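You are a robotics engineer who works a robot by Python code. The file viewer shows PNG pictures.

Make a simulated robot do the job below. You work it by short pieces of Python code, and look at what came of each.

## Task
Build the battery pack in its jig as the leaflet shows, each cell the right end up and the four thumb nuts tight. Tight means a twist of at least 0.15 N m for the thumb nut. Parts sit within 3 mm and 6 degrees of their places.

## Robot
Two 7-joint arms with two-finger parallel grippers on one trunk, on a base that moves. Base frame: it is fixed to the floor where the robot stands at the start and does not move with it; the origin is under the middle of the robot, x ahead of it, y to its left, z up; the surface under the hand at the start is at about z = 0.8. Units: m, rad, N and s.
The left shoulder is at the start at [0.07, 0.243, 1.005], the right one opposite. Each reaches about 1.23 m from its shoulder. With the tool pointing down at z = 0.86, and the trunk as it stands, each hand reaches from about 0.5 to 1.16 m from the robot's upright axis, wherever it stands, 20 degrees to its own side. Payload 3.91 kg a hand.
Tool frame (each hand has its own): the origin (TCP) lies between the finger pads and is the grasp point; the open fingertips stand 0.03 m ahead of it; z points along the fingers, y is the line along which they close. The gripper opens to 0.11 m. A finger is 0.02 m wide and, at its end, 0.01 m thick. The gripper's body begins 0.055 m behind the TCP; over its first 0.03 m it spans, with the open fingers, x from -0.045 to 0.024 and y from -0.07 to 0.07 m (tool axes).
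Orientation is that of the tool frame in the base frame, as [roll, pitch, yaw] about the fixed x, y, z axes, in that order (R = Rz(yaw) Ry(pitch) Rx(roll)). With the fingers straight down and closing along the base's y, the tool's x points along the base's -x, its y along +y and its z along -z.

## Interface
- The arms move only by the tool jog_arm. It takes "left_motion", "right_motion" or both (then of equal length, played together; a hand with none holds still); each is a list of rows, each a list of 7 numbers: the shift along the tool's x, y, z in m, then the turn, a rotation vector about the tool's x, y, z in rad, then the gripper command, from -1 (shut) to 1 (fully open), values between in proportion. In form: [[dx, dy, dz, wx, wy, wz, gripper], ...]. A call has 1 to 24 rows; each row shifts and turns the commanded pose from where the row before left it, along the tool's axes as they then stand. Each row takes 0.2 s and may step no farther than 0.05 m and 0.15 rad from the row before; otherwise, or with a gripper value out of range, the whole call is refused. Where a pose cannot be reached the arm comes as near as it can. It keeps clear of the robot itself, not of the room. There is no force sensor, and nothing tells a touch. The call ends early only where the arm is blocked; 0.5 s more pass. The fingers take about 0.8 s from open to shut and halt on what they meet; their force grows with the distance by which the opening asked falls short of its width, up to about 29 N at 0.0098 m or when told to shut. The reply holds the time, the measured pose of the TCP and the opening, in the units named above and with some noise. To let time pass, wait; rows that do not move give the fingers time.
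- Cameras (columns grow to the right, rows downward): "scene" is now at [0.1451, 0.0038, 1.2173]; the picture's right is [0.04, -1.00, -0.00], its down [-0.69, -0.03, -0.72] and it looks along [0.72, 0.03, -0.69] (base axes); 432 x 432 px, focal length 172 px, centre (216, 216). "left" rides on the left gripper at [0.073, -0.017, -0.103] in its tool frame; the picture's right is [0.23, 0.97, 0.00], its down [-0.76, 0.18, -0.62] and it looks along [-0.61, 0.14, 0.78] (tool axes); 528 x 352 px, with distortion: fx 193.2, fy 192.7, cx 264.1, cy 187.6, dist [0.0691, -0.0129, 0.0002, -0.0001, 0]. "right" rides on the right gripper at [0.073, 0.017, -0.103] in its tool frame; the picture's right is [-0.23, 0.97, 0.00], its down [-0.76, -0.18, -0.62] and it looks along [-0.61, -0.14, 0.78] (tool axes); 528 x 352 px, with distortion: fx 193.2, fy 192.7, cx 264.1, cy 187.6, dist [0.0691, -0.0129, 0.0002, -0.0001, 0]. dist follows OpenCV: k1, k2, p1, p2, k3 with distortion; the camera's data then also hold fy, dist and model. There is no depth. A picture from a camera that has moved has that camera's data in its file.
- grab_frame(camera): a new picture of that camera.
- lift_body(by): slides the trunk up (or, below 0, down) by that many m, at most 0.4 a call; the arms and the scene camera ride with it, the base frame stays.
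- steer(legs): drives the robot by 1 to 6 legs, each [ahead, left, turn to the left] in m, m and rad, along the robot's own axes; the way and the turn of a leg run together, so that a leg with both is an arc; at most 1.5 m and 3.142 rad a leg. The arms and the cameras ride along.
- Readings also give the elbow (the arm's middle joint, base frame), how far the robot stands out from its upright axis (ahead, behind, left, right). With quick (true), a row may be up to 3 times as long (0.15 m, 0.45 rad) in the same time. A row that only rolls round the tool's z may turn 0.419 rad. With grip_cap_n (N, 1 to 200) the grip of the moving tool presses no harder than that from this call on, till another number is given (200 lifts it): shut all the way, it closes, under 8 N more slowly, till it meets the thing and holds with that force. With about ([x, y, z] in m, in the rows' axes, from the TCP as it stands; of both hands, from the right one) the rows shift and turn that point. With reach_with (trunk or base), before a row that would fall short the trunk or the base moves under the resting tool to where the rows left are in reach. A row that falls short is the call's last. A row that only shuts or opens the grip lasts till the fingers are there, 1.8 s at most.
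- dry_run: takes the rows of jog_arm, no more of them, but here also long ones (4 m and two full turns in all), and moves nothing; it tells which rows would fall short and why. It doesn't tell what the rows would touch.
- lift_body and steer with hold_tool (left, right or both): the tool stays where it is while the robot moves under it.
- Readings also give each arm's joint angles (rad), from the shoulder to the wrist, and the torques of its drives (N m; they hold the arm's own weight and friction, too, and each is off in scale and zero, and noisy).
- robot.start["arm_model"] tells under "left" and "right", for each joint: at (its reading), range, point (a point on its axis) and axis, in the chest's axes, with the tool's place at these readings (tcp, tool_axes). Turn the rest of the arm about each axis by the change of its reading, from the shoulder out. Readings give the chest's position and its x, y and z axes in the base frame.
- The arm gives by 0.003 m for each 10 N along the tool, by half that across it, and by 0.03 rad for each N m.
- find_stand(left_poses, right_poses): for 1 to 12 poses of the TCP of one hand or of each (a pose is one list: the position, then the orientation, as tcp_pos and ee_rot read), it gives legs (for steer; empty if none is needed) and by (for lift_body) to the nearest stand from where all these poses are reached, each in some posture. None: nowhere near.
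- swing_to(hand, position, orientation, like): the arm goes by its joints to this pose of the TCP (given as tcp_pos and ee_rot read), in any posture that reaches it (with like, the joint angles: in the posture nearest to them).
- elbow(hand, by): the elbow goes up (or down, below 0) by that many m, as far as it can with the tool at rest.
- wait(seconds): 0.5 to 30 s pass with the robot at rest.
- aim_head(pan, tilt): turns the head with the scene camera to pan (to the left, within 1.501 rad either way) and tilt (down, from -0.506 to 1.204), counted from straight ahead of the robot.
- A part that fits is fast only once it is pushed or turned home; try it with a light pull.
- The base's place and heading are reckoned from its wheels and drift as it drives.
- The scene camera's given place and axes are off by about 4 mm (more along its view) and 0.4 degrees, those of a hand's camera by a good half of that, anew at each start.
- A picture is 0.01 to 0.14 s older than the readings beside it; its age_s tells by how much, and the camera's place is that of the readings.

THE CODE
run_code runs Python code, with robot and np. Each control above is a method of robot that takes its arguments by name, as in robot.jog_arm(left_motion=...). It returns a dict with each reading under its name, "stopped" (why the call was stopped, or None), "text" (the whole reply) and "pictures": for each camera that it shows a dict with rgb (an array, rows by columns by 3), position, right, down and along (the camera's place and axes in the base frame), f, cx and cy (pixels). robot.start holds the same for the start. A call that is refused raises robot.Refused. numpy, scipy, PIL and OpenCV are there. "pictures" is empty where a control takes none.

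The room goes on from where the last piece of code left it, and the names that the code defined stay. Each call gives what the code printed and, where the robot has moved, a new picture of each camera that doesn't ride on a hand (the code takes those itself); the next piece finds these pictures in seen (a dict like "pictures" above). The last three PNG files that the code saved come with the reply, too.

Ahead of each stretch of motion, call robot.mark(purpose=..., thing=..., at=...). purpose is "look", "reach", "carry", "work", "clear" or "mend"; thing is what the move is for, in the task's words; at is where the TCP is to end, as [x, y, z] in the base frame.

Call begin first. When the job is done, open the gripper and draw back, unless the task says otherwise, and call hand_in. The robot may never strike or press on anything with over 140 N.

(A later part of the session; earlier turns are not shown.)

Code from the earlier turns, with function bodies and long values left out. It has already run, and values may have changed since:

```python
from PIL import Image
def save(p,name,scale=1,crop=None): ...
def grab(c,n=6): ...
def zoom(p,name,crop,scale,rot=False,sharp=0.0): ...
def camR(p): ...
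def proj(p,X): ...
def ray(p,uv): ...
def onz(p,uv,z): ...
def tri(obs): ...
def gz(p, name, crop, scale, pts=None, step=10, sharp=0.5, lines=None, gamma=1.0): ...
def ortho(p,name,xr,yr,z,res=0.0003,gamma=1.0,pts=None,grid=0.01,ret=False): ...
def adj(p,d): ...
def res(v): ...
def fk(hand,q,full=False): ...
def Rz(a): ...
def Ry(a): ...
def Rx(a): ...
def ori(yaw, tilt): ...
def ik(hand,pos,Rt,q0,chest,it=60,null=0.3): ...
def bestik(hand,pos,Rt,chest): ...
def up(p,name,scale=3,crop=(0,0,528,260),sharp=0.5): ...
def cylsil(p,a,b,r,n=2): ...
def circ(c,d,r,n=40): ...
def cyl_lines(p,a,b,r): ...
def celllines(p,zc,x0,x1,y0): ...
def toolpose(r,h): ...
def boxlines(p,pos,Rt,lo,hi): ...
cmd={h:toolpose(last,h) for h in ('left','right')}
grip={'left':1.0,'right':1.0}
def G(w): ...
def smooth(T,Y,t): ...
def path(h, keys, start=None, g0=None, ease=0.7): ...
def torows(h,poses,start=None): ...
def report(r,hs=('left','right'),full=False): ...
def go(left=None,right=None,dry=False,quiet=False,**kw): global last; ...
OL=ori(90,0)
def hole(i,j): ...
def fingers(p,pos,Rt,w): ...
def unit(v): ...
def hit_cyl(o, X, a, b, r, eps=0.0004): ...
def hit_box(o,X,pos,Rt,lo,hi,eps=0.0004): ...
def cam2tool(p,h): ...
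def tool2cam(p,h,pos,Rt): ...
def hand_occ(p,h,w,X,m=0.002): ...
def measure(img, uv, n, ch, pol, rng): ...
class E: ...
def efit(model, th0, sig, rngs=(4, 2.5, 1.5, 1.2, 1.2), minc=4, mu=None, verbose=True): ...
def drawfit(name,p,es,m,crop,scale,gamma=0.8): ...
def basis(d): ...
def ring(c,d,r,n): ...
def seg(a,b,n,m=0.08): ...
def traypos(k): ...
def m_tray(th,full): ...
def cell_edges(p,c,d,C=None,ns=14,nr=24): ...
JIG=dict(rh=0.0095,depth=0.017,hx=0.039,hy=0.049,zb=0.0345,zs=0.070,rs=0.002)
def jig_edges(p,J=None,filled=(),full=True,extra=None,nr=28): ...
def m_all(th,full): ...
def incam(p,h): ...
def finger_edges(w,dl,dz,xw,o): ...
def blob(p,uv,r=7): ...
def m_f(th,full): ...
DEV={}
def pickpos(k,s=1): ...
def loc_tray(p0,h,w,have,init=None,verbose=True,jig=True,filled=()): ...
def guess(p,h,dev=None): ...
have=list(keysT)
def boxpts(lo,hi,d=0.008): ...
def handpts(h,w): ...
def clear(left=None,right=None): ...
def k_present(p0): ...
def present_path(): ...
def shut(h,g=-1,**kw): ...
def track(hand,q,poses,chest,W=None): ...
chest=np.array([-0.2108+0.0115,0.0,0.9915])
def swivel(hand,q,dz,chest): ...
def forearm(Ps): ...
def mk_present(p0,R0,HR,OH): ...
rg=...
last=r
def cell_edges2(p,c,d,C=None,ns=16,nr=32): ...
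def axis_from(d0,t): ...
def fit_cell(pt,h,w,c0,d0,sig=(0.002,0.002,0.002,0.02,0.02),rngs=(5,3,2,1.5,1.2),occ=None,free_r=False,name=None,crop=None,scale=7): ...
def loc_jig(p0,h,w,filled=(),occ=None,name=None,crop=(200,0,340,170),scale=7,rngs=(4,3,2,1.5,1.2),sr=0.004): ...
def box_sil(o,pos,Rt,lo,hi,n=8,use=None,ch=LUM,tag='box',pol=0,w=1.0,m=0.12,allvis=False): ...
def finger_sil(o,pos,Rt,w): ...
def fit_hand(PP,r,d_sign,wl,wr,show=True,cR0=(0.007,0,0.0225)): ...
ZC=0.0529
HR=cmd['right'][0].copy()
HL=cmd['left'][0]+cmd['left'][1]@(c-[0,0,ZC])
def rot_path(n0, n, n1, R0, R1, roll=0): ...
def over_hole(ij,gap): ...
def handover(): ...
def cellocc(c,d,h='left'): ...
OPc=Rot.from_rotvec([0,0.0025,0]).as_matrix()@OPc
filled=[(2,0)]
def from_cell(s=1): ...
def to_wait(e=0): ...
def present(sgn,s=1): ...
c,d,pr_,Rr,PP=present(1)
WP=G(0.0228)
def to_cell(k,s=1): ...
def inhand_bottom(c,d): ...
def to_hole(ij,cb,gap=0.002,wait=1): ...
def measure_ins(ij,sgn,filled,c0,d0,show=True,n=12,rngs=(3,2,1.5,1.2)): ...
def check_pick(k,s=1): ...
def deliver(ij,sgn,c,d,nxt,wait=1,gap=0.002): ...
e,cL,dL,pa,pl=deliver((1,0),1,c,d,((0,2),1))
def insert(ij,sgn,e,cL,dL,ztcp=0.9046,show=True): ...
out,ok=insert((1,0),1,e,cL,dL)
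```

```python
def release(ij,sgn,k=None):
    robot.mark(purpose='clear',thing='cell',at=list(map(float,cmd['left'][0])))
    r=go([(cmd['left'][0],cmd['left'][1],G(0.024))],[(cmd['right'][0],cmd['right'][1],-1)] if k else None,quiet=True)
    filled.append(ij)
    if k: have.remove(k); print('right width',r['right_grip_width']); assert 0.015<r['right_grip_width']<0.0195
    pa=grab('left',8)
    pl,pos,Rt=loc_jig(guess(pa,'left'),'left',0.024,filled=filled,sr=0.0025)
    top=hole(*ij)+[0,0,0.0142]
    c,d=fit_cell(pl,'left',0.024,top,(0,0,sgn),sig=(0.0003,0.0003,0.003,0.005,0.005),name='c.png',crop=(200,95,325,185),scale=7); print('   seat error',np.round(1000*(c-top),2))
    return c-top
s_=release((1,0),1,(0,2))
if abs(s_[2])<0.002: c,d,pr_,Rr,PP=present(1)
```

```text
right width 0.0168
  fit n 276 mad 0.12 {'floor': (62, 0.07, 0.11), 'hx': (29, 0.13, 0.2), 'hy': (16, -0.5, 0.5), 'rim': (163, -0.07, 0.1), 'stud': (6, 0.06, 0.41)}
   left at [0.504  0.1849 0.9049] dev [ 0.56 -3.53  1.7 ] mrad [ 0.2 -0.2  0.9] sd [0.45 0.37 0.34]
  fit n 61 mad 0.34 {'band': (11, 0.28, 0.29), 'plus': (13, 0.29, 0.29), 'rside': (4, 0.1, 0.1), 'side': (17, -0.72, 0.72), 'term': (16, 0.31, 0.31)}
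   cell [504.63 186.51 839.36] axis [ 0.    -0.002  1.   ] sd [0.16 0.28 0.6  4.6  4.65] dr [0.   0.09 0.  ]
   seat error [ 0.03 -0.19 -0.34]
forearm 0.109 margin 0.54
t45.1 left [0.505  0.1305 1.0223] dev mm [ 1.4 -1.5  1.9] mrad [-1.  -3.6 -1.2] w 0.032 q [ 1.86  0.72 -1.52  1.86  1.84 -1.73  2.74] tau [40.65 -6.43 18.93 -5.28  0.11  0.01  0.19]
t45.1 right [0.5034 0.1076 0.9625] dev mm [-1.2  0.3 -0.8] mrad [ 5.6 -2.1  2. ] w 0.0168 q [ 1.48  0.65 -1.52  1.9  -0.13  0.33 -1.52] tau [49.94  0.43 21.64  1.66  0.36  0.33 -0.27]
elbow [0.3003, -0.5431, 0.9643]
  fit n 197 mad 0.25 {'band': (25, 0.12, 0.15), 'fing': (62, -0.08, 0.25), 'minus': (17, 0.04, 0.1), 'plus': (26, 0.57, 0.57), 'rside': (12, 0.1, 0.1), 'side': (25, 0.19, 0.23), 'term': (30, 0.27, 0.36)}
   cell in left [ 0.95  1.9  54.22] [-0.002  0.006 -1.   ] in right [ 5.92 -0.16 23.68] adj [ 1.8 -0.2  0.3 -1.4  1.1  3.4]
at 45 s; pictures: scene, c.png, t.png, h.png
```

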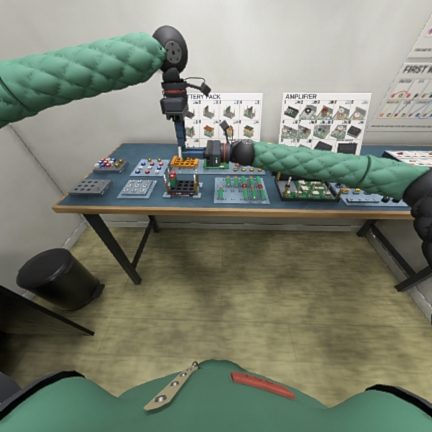

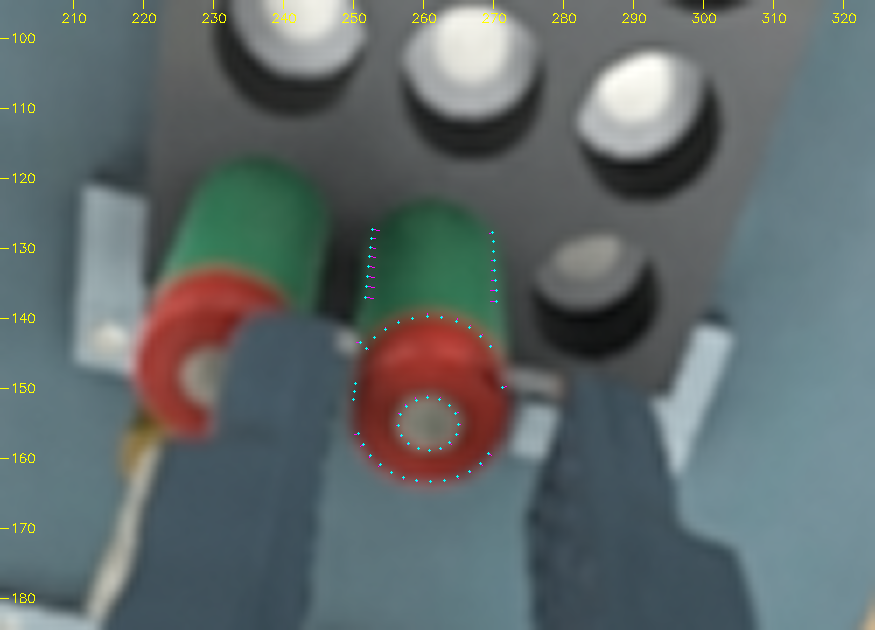

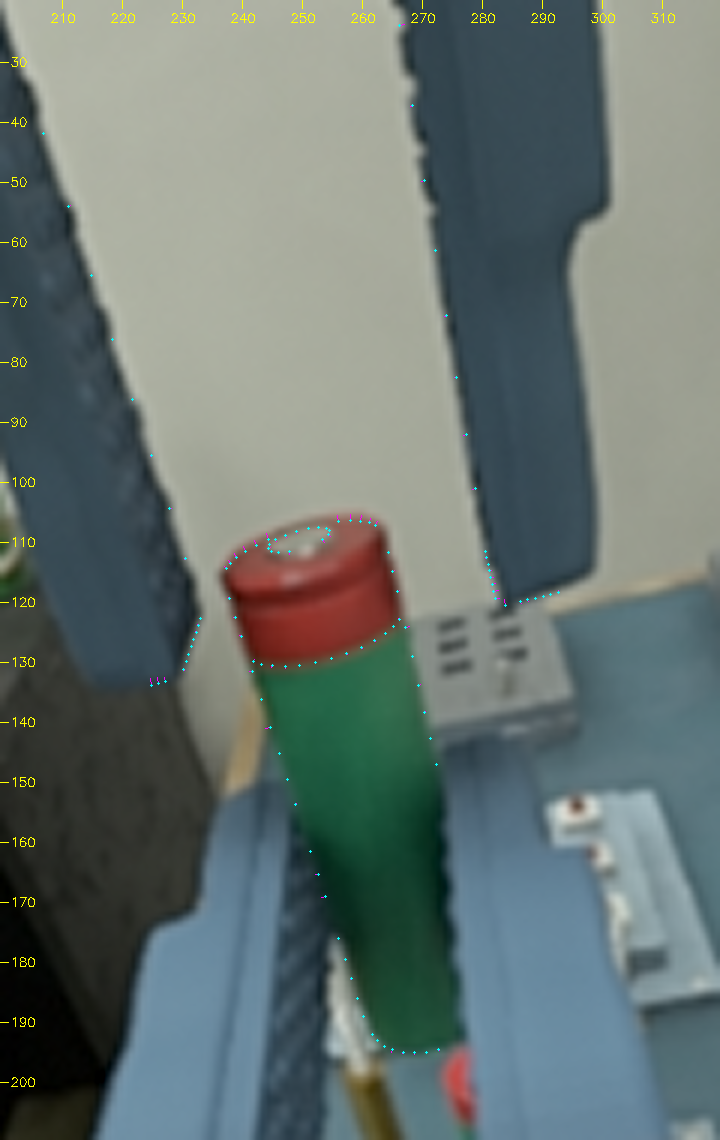

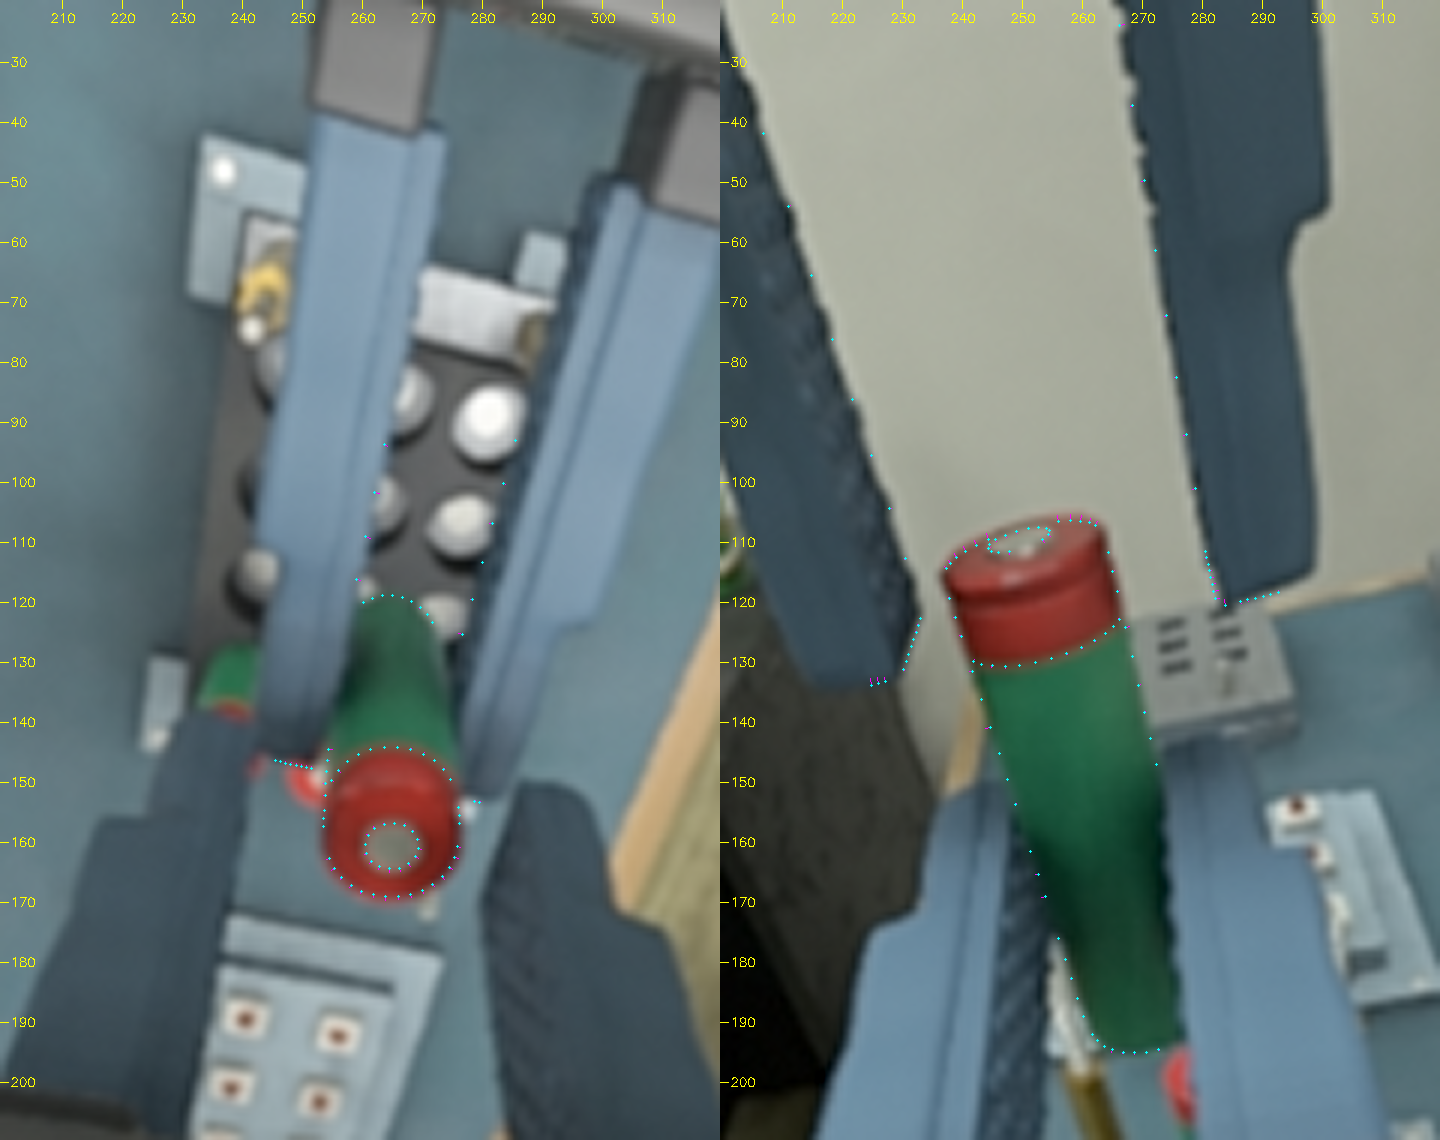

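```python
def handover(c,sgn):
    e=c-[0,0,ZC]; p0,R0=cmd['left']
    if abs(e[1])>0.0008 or abs(e[2])>0.001 or abs(e[0])>0.0025:
        t=p0+R0@(0.85*e); r=go([(t,R0,grip['left']),(t,R0,-1)],quiet=True)
    else: r=shut('left',quiet=True)
    assert 0.014<r['left_grip_width']<0.0195,r['left_grip_width']
    PP={h:grab(h,8) for h in ['left','right']}
    c,d,_,_=fit_hand(PP,last,sgn,0.0168,0.0168,show=False)
    r=shut('right',WP,quiet=True); print('handover widths',r['left_grip_width'],r['right_grip_width'])
    return c,d
def deliver(ij,sgn,c,d,nxt,wait=1,gap=0.002,pr=None,chk=False):
    if nxt:
        pr=to_cell(*nxt)
        o=track('right',last['right_joint angles'],pr,chest); f=min(forearm(b) for a,b in o); Q=np.array([a for a,b in o]); mg=np.minimum(Q-rg[:,0],rg[:,1]-Q).min()
        print('forearm %.3f margin %.2f'%(f,mg)); assert f>0.095 and mg>0.1
    c,d=handover(c,sgn)
    c=np.array([c[0],0.00003,c[2]]); d=unit([d[0],0,d[2]])
    kl=to_hole(ij,inhand_bottom(c,d),gap,wait)
    robot.mark(purpose='carry',thing='cell',at=list(map(float,kl[-1][1])))
    go(kl,pr)
    out=measure_ins(ij,sgn,filled,c,d)
    if nxt: check_pick(*nxt)
    return out
DEV['left']=np.array([0.0010,-0.0030,0.0014]); DEV['right']=np.array([-0.0005,-0.0011,-0.0015])
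HL=HL+[-0.0008,0,-0.0003]
clear(to_hole((0,0),np.array([0,0,0.0854])),to_cell((1,1)))
e,cL,dL,pa,pl=deliver((0,0),1,c,d,((1,1),1))
```

```text
Lbody [181 179 176 172 168 163 154 142 128 113 100  88  80  76  74  72  72  72  72  72  72  72  72  72]
 Lfing [ 98  98 100  91  84  78  69  57  43  29  16   7   6   6   6   6   6   6   6   6   6   6   6   6]
 Rbody [ 55  70  81  89  93  95  97 100 105 110 114 116 122 127 120 105  90  77  67  61  58  56  55  55]
 Rfing [54 55 53 51 52 57 60 65 70 75 80 84 84 76 66 55 45 34 25 14  5  2  2  2]
   L-R [ 20  24  46  69  92 105 104 102  99  96  91  85  78  72  67  65  63  59  56  60  65  70  75  75]
forearm 0.109 margin 0.54
  fit n 153 mad 0.29 {'band': (22, 0.12, 0.13), 'fing': (36, 0.13, 0.25), 'minus': (18, 0.05, 0.12), 'plus': (25, 0.49, 0.49), 'rside': (3, -0.11, 0.18), 'side': (19, -0.06, 0.24), 'term': (30, 0.35, 0.45)}
   cell in left [ 0.41 -0.24 53.56] [ 0.002  0.006 -1.   ] in right [ 6.41 -0.03 22.56] adj [-1.4 -0.6  0.4  1.3  0.7 -0.2]
handover widths 0.0171 0.0229
t51.8 left [0.4811 0.1894 0.9142] dev mm [ 1.5 -0.7  2. ] mrad [-3.  -3.6 -1.2] w 0.0171 q [ 1.75  0.86 -1.58  2.    1.72 -1.63  2.71] tau [38.44 -5.22 18.98 -3.65 -0.03  0.    0.06]
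t51.8 right [ 0.5641 -0.0286  0.8366] dev mm [ 0.9  2.8 -2.6] mrad [ 0.6 -3.5  6.6] w 0.0229 q [ 1.96  0.45 -2.02  1.72 -1.26  1.25 -2.  ] tau [52.4  -2.75 19.52 -5.11  0.06  0.49 -0.32]
  fit n 60 mad 0.29 {'band': (11, 0.21, 0.29), 'minus': (3, 1.0, 1.0), 'plus': (13, 0.26, 0.26), 'rside': (3, -0.01, 0.21), 'side': (14, -0.25, 0.38), 'term': (16, 0.3, 0.3)}
   cell [ 0.42 -0.01 53.47] axis [ 0.001 -0.    -1.   ] sd [0.2  0.12 0.28 3.81 3.56] dr [0.   0.11 0.  ]
  fit n 221 mad 0.12 {'floor': (47, 0.12, 0.12), 'hx': (28, 0.0, 0.12), 'hy': (7, -0.51, 0.51), 'rim': (119, -0.08, 0.11), 'stud': (20, 0.2, 0.3)}
   left at [0.4797 0.1871 0.9131] dev [ 0.05 -2.98  0.98] mrad [-1.1 -1.3  2.2] sd [0.43 0.47 0.46]
   bottom - hole [-0.8  -0.09  1.67] axis [-0.0011 -0.0003  1.    ]
  fit n 371 mad 0.31 {'band': (79, 0.07, 0.15), 'minus': (44, -0.12, 0.21), 'plus': (70, 0.16, 0.38), 'rside': (34, -0.12, 0.44), 'side': (144, -0.42, 0.43)}
   right at [ 0.562  -0.0309  0.8362] dev [-1.25  0.41 -2.95] mrad [ 0.4 -7.1  6.6] sd [0.21 0.24 0.2 ] adj [-1.6  1.  -2.   0.4 -7.1  6.6]
   pick error [-0.75  1.51 -1.45]
at 52 s; pictures: scene, t.png
```

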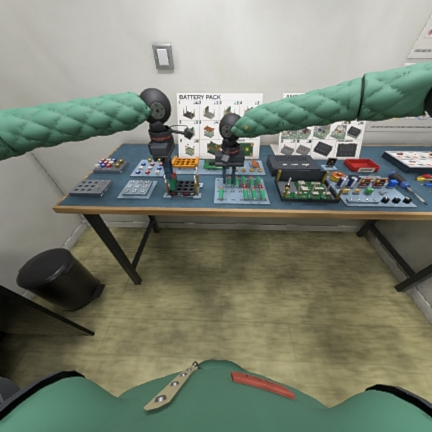

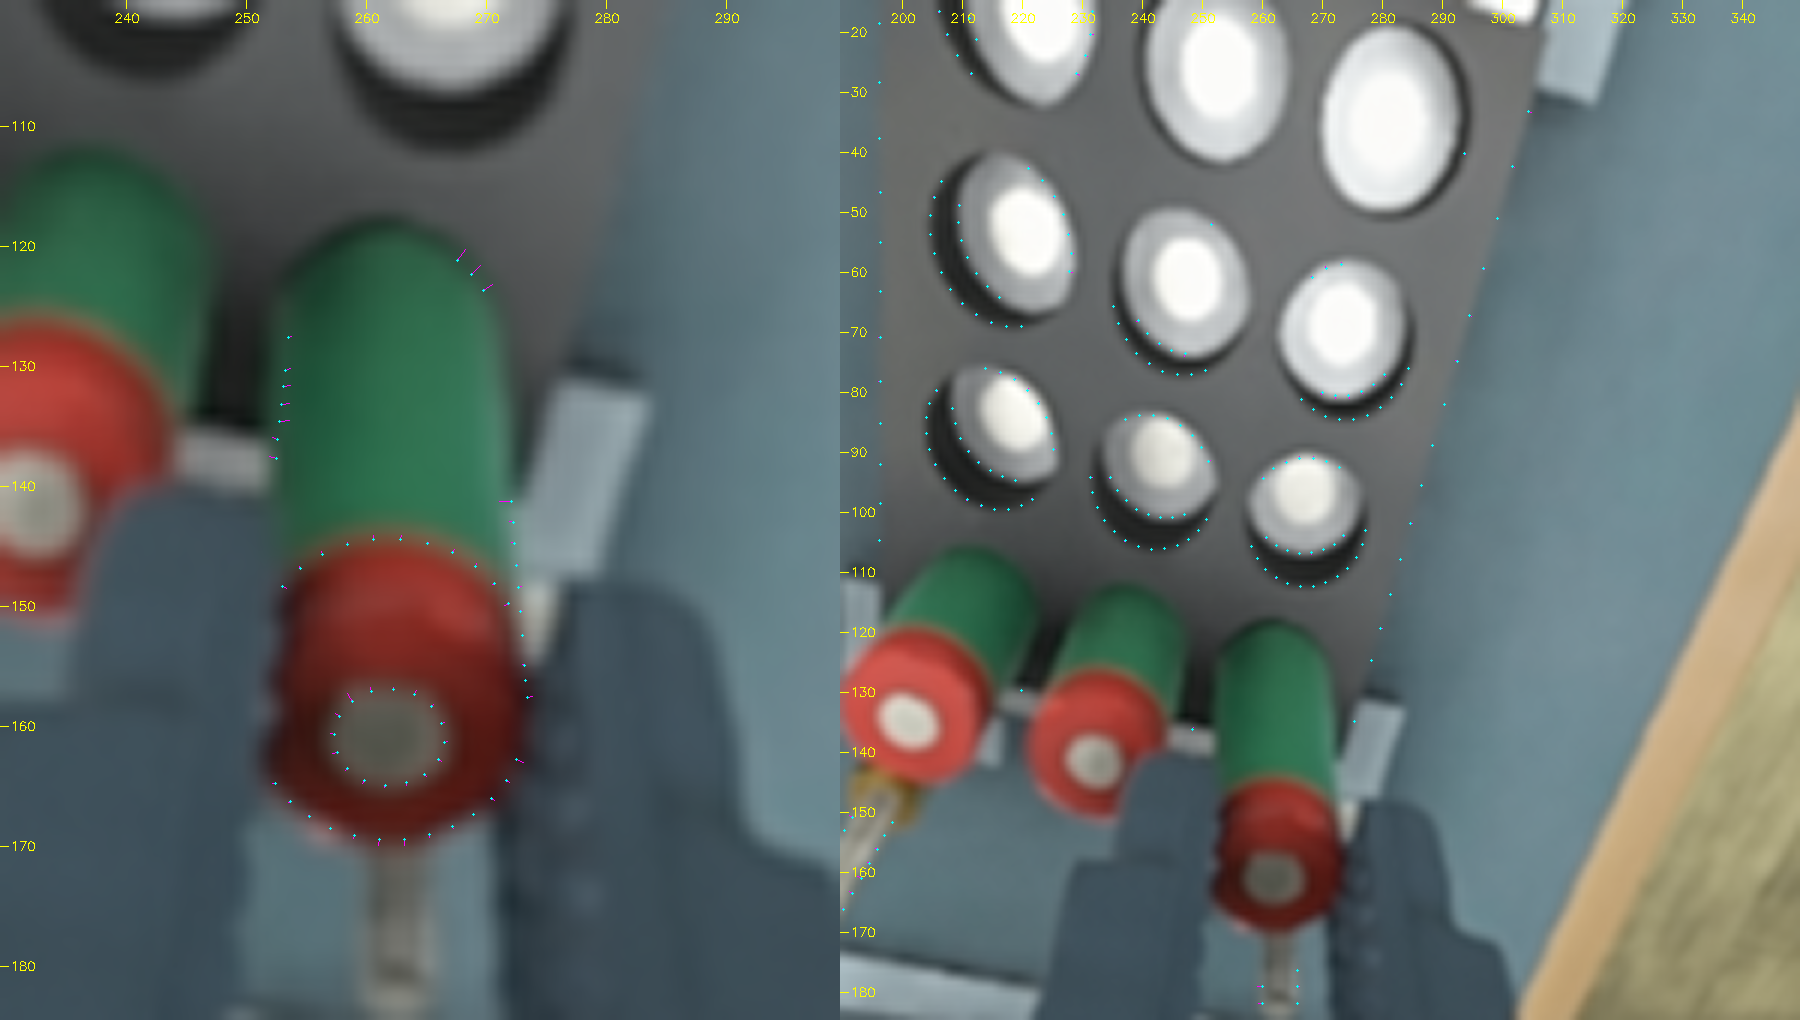

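```python
PE=[None]
def check_pick(k,s=1):
    pb=grab('right',6);p,posr,Rtr,M,es=loc_tray(guess(pb,'right'),'right',0.0228,have,jig=False,verbose=False); e=posr-pickpos(k,s); print('   pick error',np.round(1000*e,2)); PE[0]=e; return e,pb
PE[0]=np.array([-0.00075,0.0015,-0.00145])
def insert(ij,sgn,e,cL,dL,ztcp=0.9046,show=True,gain=0.8):
    p0=cmd['left'][0];tau0=last['left_joint torques'][0]
    t=p0-gain*np.array([e[0],e[1],0]); z1=p0[2]-max(0,e[2]-0.0012); z2=ztcp-DEV['left'][2]
    n=3 if p0[2]-z2<0.012 else 5
    kr=None
    if PE[0] is not None and np.abs(PE[0]).max()>0.0009: kr=[(2,cmd['right'][0]-0.8*PE[0],None,None)]
    PE[0]=None
    go([(2,[t[0],t[1],z1],None,None),(n,[t[0],t[1],z2],None,None)],kr)
    out=measure_ins(ij,sgn,filled,cL,dL,show=show,n=8)
    zz=cmd['left'][0][2]+DEV['left'][2]; dt=last['left_joint torques'][0]-tau0
    print('   hand z %.4f (aim %.4f), torque change %.1f'%(zz,ztcp,dt))
    return out,(zz-ztcp<0.0012 and dt>-4 and abs(out[1][2]-cL[2])<0.001)
out,ok=insert((0,0),1,e,cL,dL,show=False); print(ok)
if ok:
    s_=release((0,0),1,(1,1))
    if abs(s_[2])<0.002: c,d,pr_,Rr,PP=present(-1)
```

```text
t53.3 left [0.4815 0.1898 0.9049] dev mm [ 1.2 -0.3  1.3] mrad [-3.  -3.6 -1.2] w 0.0171 q [ 1.74  0.87 -1.58  2.    1.71 -1.62  2.71] tau [37.99 -3.73 19.91 -3.32  0.08 -0.22  0.04]
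t53.3 right [ 0.5645 -0.0296  0.8394] dev mm [ 0.7  3.  -0.9] mrad [ 0.6 -3.5  6.6] w 0.0229 q [ 1.96  0.45 -2.02  1.72 -1.26  1.25 -2.  ] tau [52.98 -2.21 19.49 -4.84  0.13  0.45 -0.29]
  fit n 60 mad 0.28 {'band': (11, 0.28, 0.28), 'minus': (9, -0.89, 0.89), 'plus': (13, 0.23, 0.23), 'rside': (3, -0.14, 0.24), 'side': (8, 0.08, 0.3), 'term': (16, 0.26, 0.26)}
   cell [ 0.35 -0.   53.41] axis [ 0.003 -0.001 -1.   ] sd [0.2  0.12 0.28 3.65 3.53] dr [0.   0.11 0.  ]
  fit n 237 mad 0.12 {'floor': (51, 0.1, 0.13), 'hx': (28, 0.08, 0.09), 'hy': (6, -0.44, 0.44), 'rim': (131, -0.09, 0.1), 'stud': (21, 0.23, 0.57)}
   left at [0.48   0.1871 0.905 ] dev [-0.31 -3.01  1.41] mrad [-1.1 -1.8  2.5] sd [0.42 0.44 0.38]
   bottom - hole [-0.5   0.08 -6.39] axis [-0.0012 -0.0021  1.    ]
   hand z 0.9050 (aim 0.9046), torque change -0.4
True
right width 0.0166
  fit n 242 mad 0.13 {'floor': (51, 0.01, 0.13), 'hx': (29, 0.05, 0.13), 'hy': (5, -0.48, 0.48), 'rim': (132, -0.09, 0.12), 'stud': (25, -0.1, 0.33)}
   left at [0.4798 0.1875 0.9045] dev [-0.5  -2.58  0.88] mrad [-0.5 -1.4  2.1] sd [0.41 0.44 0.37]
  fit n 59 mad 0.32 {'band': (11, 0.32, 0.32), 'plus': (15, 0.26, 0.26), 'rside': (6, 0.16, 0.17), 'side': (11, -0.9, 0.9), 'term': (16, 0.42, 0.42)}
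   cell [480.81 186.52 839.55] axis [ 0.001 -0.002  1.   ] sd [0.16 0.27 0.61 4.63 4.65] dr [0.  0.1 0. ]
   seat error [ 0.21 -0.18 -0.15]
forearm 0.108 margin 0.55
t58.6 left [0.5032 0.1301 1.0217] dev mm [ 0.4 -1.9  1.6] mrad [ 1.  -3.6 -0.2] w 0.0319 q [ 1.86  0.72 -1.52  1.86  1.84 -1.73  2.74] tau [40.85 -5.47 19.06 -4.86  0.19 -0.1   0.16]
t58.6 right [0.5047 0.1065 0.9642] dev mm [ 0.1 -0.8  0.9] mrad [ 5.4 -1.1  0. ] w 0.0166 q [ 1.47  0.65 -1.51  1.9  -0.15  0.34 -1.51] tau [50.11  0.78 21.56  1.04  0.41  0.46 -0.29]
elbow [0.2988, -0.5442, 0.96]
  fit n 179 mad 0.25 {'band': (18, 0.24, 0.26), 'fing': (53, -0.05, 0.24), 'mdisc': (49, 0.04, 0.17), 'plus': (18, 0.46, 0.51), 'rside': (3, 0.11, 0.11), 'side': (38, -0.05, 0.31)}
   cell in left [-0.17 -1.24 51.62] [ 0.009 -0.007  1.   ] in right [ 6.56 -0.05 24.69] adj [ 0.9 -0.2  0.6  0.3  2.6 -0.6]
at 59 s; pictures: scene, c.png, t.png, h.png
```

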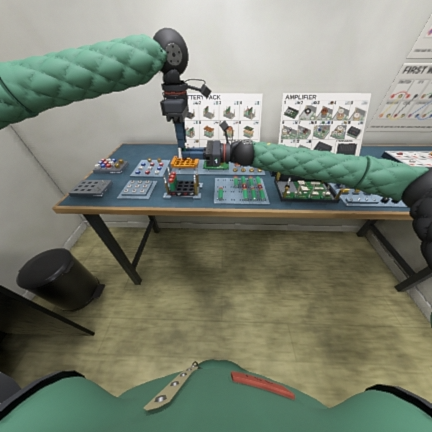

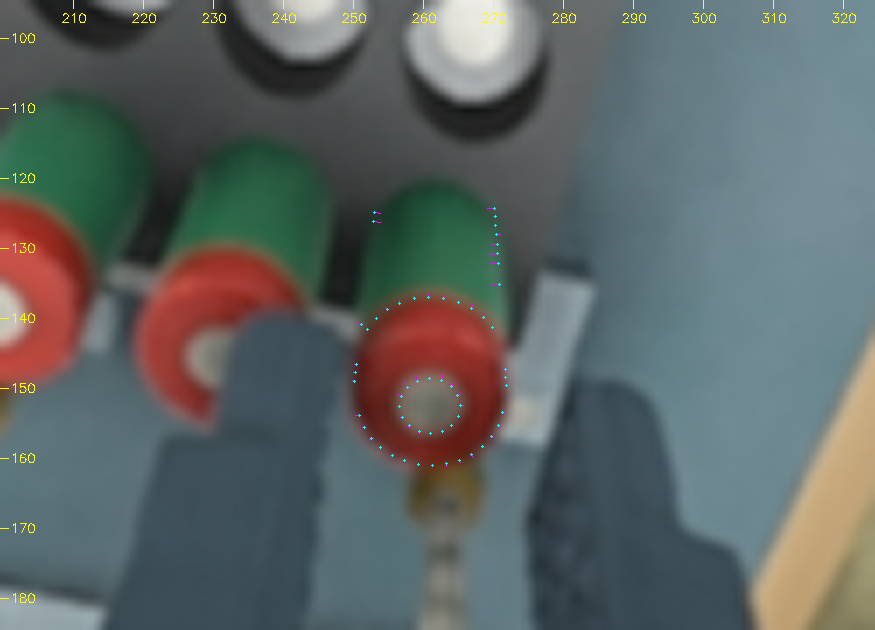

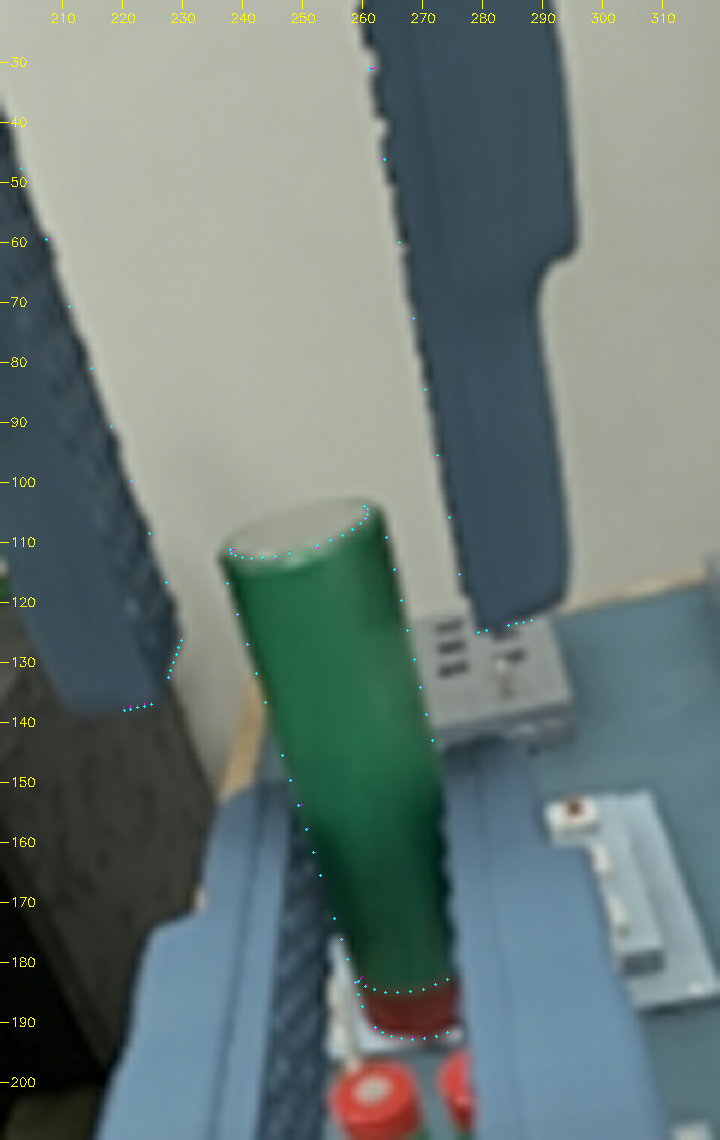

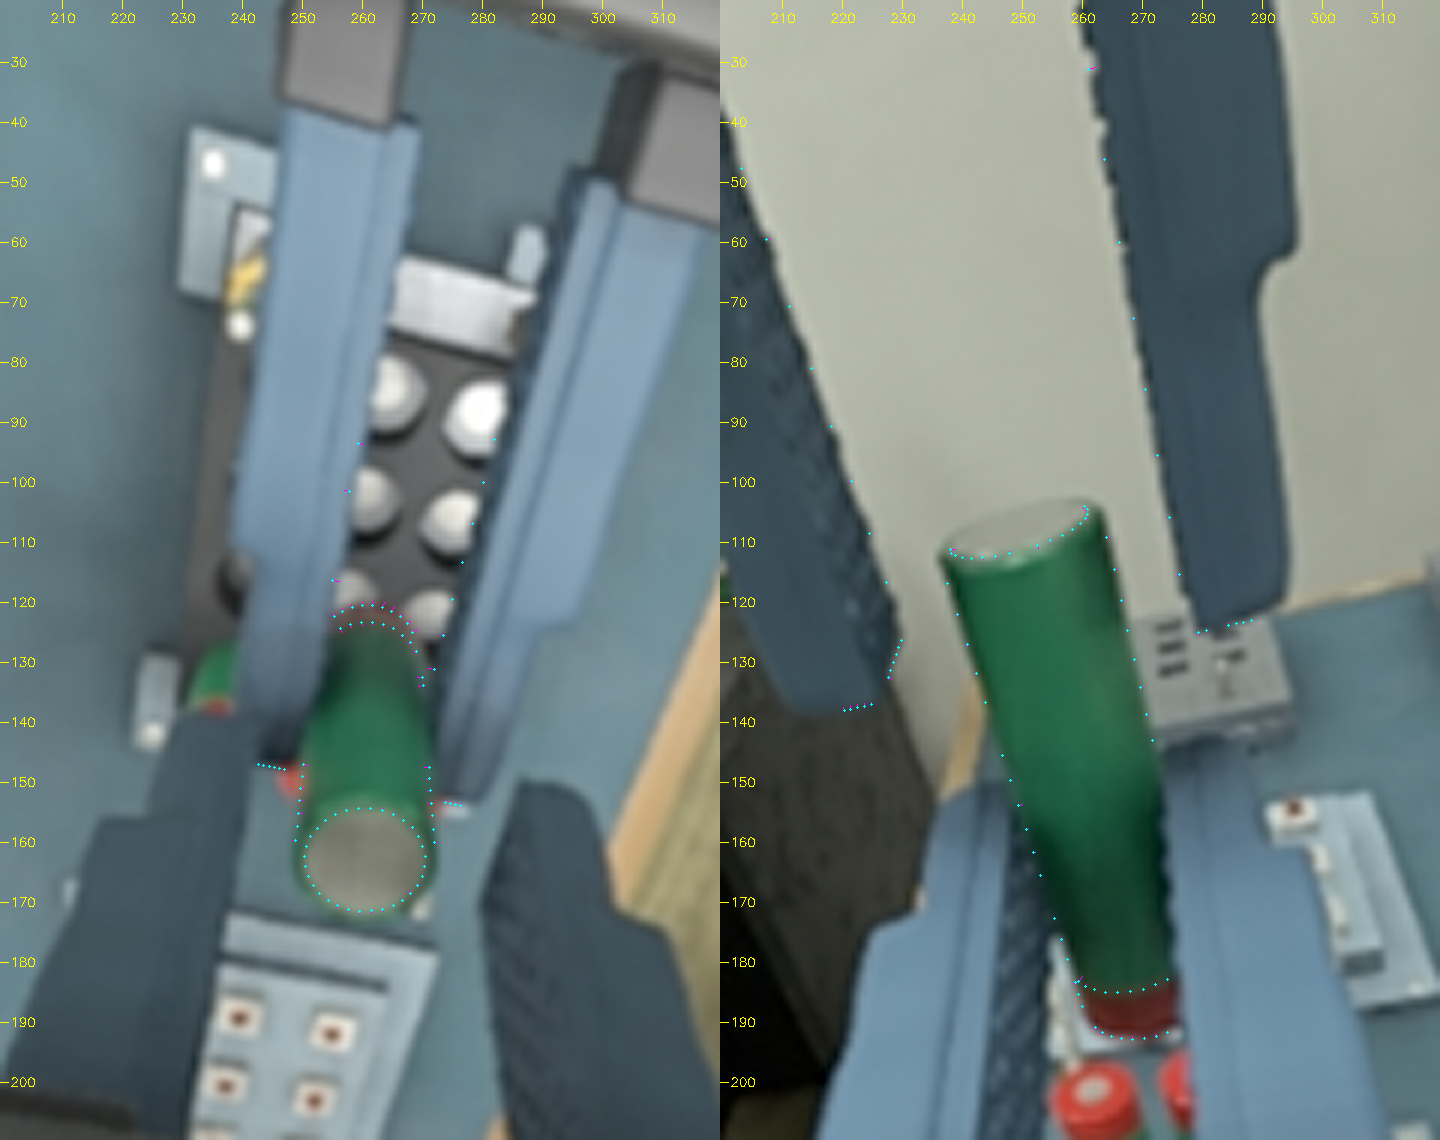

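```python
DEV['left']=np.array([0.0004,-0.0030,0.0012]); DEV['right']=np.array([-0.0006,-0.0008,-0.0018])
clear(to_hole((2,1),np.array([0,0,0.0854])),to_cell((0,0)))
sv=dict(cmd)
cmd['left']=(hole(2,1)+[0,0,0.070]-DEV['left'],OL);cmd['right']=(pickpos((0,0))-DEV['right'],OPc)
clear(to_wait(),from_cell()); cmd.update(sv)
```

```text
Lbody [180 179 176 172 167 162 153 141 127 113 100  88  80  76  74  72  72  72  72  72  72  72  72  72]
 Lfing [98 97 96 96 89 83 74 64 52 41 33 24 16 12 10  8  8  8  8  8  8  8  8  8]
 Rbody [ 55  71  81  90  93  94  97 100 105 110 116 123 118 108  96  83  69  56  44  35  29  25  23  23]
 Rfing [53 55 53 50 49 50 53 57 59 61 62 62 58 56 57 55 44 34 25 14  5  2  2  2]
   L-R [20 22 37 51 63 70 66 58 43 30 22 17 14 12 12 10  7  6 18 19 19 19 19 19]
 Lbody [ 61  73  87 100 112 126 140 152 163 170 172 174 176 178 179 180 180 180 180 180 180]
 Lfing [  1   9  23  34  41  51  62  74  84  90  93  97 100  99  98  97  97  97  97  97  97]
 Rbody [ 25  36  51  68  84 100 113 121 123 118 111 106 101  97  95  93  85  76  64  53  46]
 Rfing [ 2 15 28 43 58 57 57 59 58 58 57 54 50 46 45 46 50 53 54 53 53]
   L-R [19 19 27 22 19 18 20 29 41 53 45 40 38 38 40 35 28 23 20 20 20]
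at 59 s; pictures: none, as the robot has not moved
```

```python
def to_hole(ij,cb,gap=0.002,wait=1):
    p1=hole(*ij)+[0,0,gap]-OL@cb-DEV['left'];p0=cmd['left'][0]
    if wait=='late': return [(1,None,None,-1),(13,[p1[0],p1[1]+0.008,p0[2]-0.008],None,None),(8,p1+[0,0,0.008],None,None),(2,p1,None,None)]
    return [(wait,None,None,-1),(5,[p1[0],p1[1],p0[2]-0.018],None,None),(7,p1+[0,0,0.008],None,None),(3,p1,None,None)]
clear(to_hole((2,1),np.array([0,0,0.0854]),wait='late'),to_cell((0,0)))
```

```text
Lbody [180 180 180 180 180 179 178 178 177 176 175 174 173 172 166 156 143 129 115 101  89  80  75  72]
 Lfing [ 98  98  98  98  99 100 101 101  99  97  95  93  91  90  84  74  63  51  40  33  25  16  11   8]
 Rbody [ 55  71  81  90  93  94  97 100 105 110 116 123 118 108  96  83  69  56  44  35  29  25  23  23]
 Rfing [53 55 53 50 49 50 53 57 59 61 62 62 58 56 57 55 44 34 25 14  5  2  2  2]
   L-R [20 22 32 40 49 55 54 52 54 60 65 58 54 56 60 55 45 33 21 20 19 19 19 19]
at 59 s; pictures: none, as the robot has not moved
```

```python
e,cL,dL,pa,pl=deliver((2,1),-1,c,d,((0,0),1),wait='late')
```

```text
forearm 0.108 margin 0.53
  fit n 147 mad 0.24 {'band': (18, 0.16, 0.19), 'fing': (37, 0.11, 0.22), 'mdisc': (48, 0.08, 0.23), 'plus': (17, 0.4, 0.4), 'rside': (3, 0.11, 0.11), 'side': (24, -0.1, 0.27)}
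   cell in left [ 0.51 -0.29 53.15] [ 0.006 -0.008  1.   ] in right [ 6.88  0.06 24.21] adj [-2.6 -1.  -0.3  1.3  1.9 -0.8]
handover widths 0.0168 0.0229
t66.4 left [0.5297 0.166  0.9145] dev mm [ 1.5 -0.4  2.6] mrad [ 1.  -1.6 -0.2] w 0.0168 q [ 1.76  0.78 -1.6   1.87  1.72 -1.63  2.67] tau [41.62 -4.99 19.97 -3.86  0.01 -0.27  0.07]
t66.4 right [0.4811 0.0014 0.8396] dev mm [1.1 0.9 0.1] mrad [ 0.6 -5.5  4.6] w 0.0229 q [ 2.02  0.44 -2.04  1.9  -1.26  1.2  -1.84] tau [48.99 -2.   18.88 -5.14  0.1   0.45 -0.29]
  fit n 44 mad 0.18 {'band': (10, -0.04, 0.18), 'mdisc': (26, 0.09, 0.12), 'side': (8, -0.77, 0.79)}
   cell [ 0.44 -0.   53.16] axis [ 0.007 -0.001  1.   ] sd [0.19 0.13 0.28 3.19 3.38] dr [-0.    0.   -0.02]
  fit n 264 mad 0.10 {'floor': (60, 0.04, 0.08), 'hx': (15, 0.2, 0.2), 'hy': (12, -1.03, 1.03), 'rim': (169, -0.04, 0.09), 'stud': (8, -0.23, 0.38)}
   left at [0.5288 0.1634 0.9132] dev [ 0.57 -3.05  1.25] mrad [ 1.1 -0.4  1. ] sd [0.48 0.39 0.48]
   bottom - hole [0.27 0.1  2.04] axis [ 0.0012 -0.0054 -1.    ]
   right at [ 0.4803 -0.001   0.8375] dev [ 0.36 -1.49 -1.98] mrad [ 0.  -1.4  5.2] sd [0.36 0.29 0.44] adj [ 0.7 -1.1 -0.3  0.  -1.4  5.2]
   pick error [ 0.96 -0.69 -0.18]
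at 66 s; pictures: scene, t.png
```

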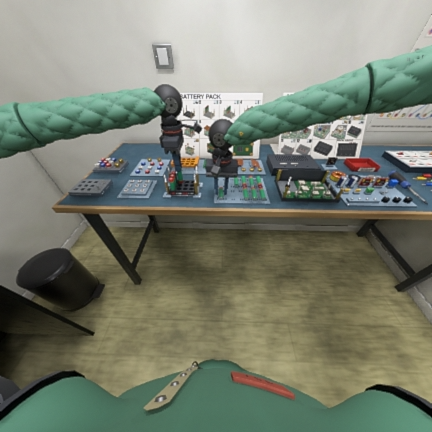

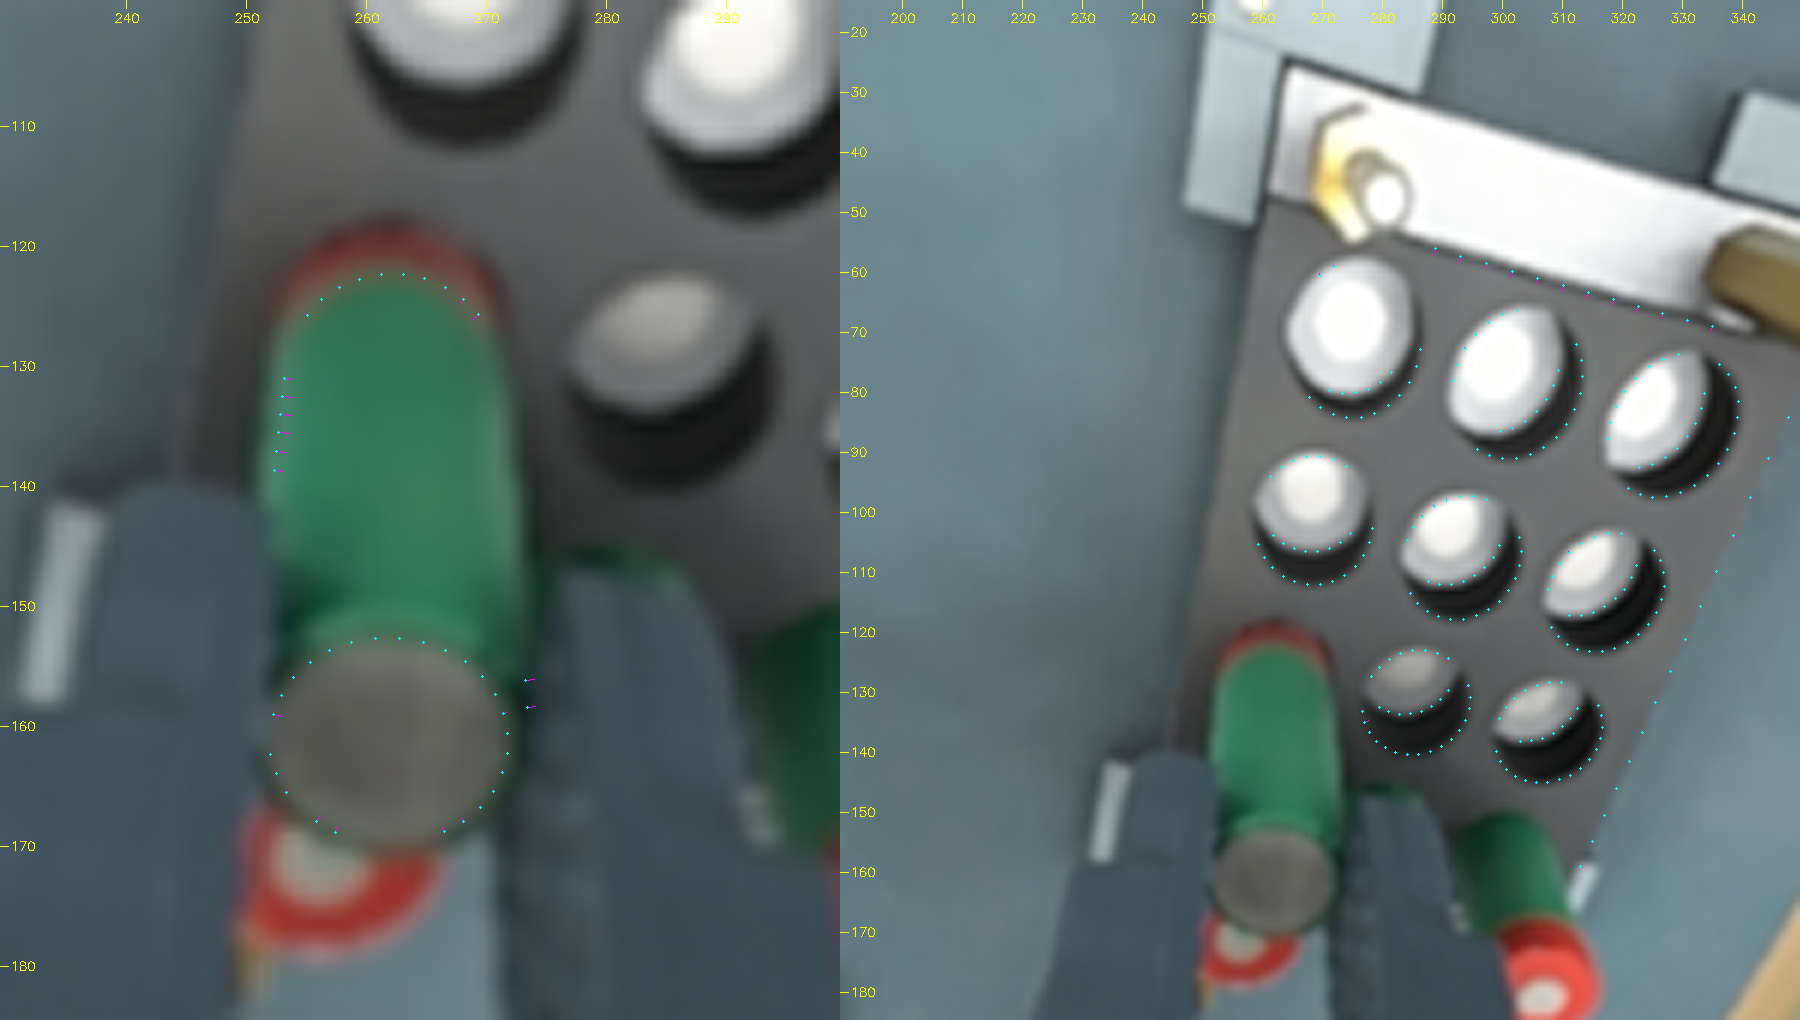

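```python
VW=[(pl,list(filled),cL,dL)]
def finish(ij,sgn,e,cL,dL,k,sgn2,s=1,ztcp=0.9046):
    out,ok=insert(ij,sgn,e,cL,dL,ztcp=ztcp,show=False); print(ok)
    VW.append((out[4],list(filled),out[1],out[2]))
    assert ok
    s_=release(ij,sgn,k); assert abs(s_[2])<0.002
    if k: return present(sgn2,s)
c,d,pr_,Rr,PP=finish((2,1),-1,e,cL,dL,(0,0),-1,ztcp=0.896)
```

```text
t68.1 left [0.5285 0.1648 0.8972] dev mm [ 0.5 -1.5  2.5] mrad [-1.  -1.6 -0.2] w 0.0168 q [ 1.74  0.78 -1.6   1.88  1.7  -1.61  2.67] tau [41.55 -4.45 20.68 -3.55 -0.06 -0.22 -0.06]
t68.1 right [0.4793 0.0021 0.8389] dev mm [ 0.1  1.  -0.7] mrad [ 0.6 -5.5  4.6] w 0.0229 q [ 2.01  0.44 -2.04  1.9  -1.27  1.2  -1.83] tau [49.76 -1.91 18.77 -4.8   0.17  0.53 -0.33]
  fit n 42 mad 0.19 {'mdisc': (30, -0.01, 0.09), 'side': (12, -0.72, 0.75)}
   cell [ 0.36  0.01 53.14] axis [ 0.007 -0.001  1.   ] sd [0.23 0.14 0.28 3.79 3.6 ] dr [-0.  0.  0.]
  fit n 264 mad 0.12 {'floor': (64, 0.0, 0.12), 'hx': (15, 0.21, 0.21), 'hy': (12, -0.83, 0.83), 'rim': (164, -0.07, 0.11), 'stud': (9, -0.06, 0.19)}
   left at [0.5285 0.1632 0.8962] dev [ 0.51 -3.11  1.49] mrad [ 0.3 -0.3  1. ] sd [0.43 0.35 0.42]
   bottom - hole [ -0.03  -0.03 -14.9 ] axis [ 0.001  -0.0065 -1.    ]
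   hand z 0.8962 (aim 0.8960), torque change -0.1
True
right width 0.0167
  fit n 267 mad 0.13 {'floor': (64, -0.01, 0.14), 'hx': (15, 0.24, 0.24), 'hy': (12, -0.81, 0.81), 'rim': (165, -0.06, 0.1), 'stud': (11, -0.05, 0.19)}
   left at [0.5286 0.1632 0.8958] dev [ 0.55 -3.17  1.02] mrad [-0.3 -0.1  0.5] sd [0.43 0.35 0.42]
  fit n 49 mad 0.28 {'mdisc': (32, -0.16, 0.16), 'side': (17, -0.86, 0.88)}
   cell [528.81 162.63 839.17] axis [-0.003  0.001 -1.   ] sd [0.17 0.28 0.6  4.63 4.66] dr [-0.    0.    0.13]
   seat error [ 0.21 -0.07 -0.53]
forearm 0.108 margin 0.54
t73.9 left [0.5043 0.1313 1.0224] dev mm [ 1.5 -0.7  2.3] mrad [-2.  -0.6 -0.2] w 0.0318 q [ 1.85  0.73 -1.53  1.87  1.83 -1.72  2.74] tau [40.33 -5.41 19.81 -5.04  0.13 -0.13  0.04]
t73.9 right [0.5028 0.1067 0.9614] dev mm [-1.8 -0.6 -1.9] mrad [4.6 2.1 3. ] w 0.0168 q [ 1.45  0.65 -1.5   1.9  -0.18  0.34 -1.49] tau [49.39  0.2  21.94  1.27  0.4   0.24 -0.28]
elbow [0.3002, -0.5418, 0.9594]
  fit n 174 mad 0.20 {'band': (17, 0.11, 0.37), 'fing': (50, -0.01, 0.16), 'mdisc': (50, 0.06, 0.14), 'plus': (18, 0.16, 0.23), 'rside': (3, 0.19, 0.19), 'side': (36, 0.05, 0.32)}
   cell in left [ 0.71 -0.57 53.01] [ 0.01  -0.012  1.   ] in right [ 6.01 -0.1  24.18] adj [ 0.4 -2.5 -2.1 -0.4  1.5 -0.9]
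at 74 s; pictures: scene, c.png, t.png, h.png
```

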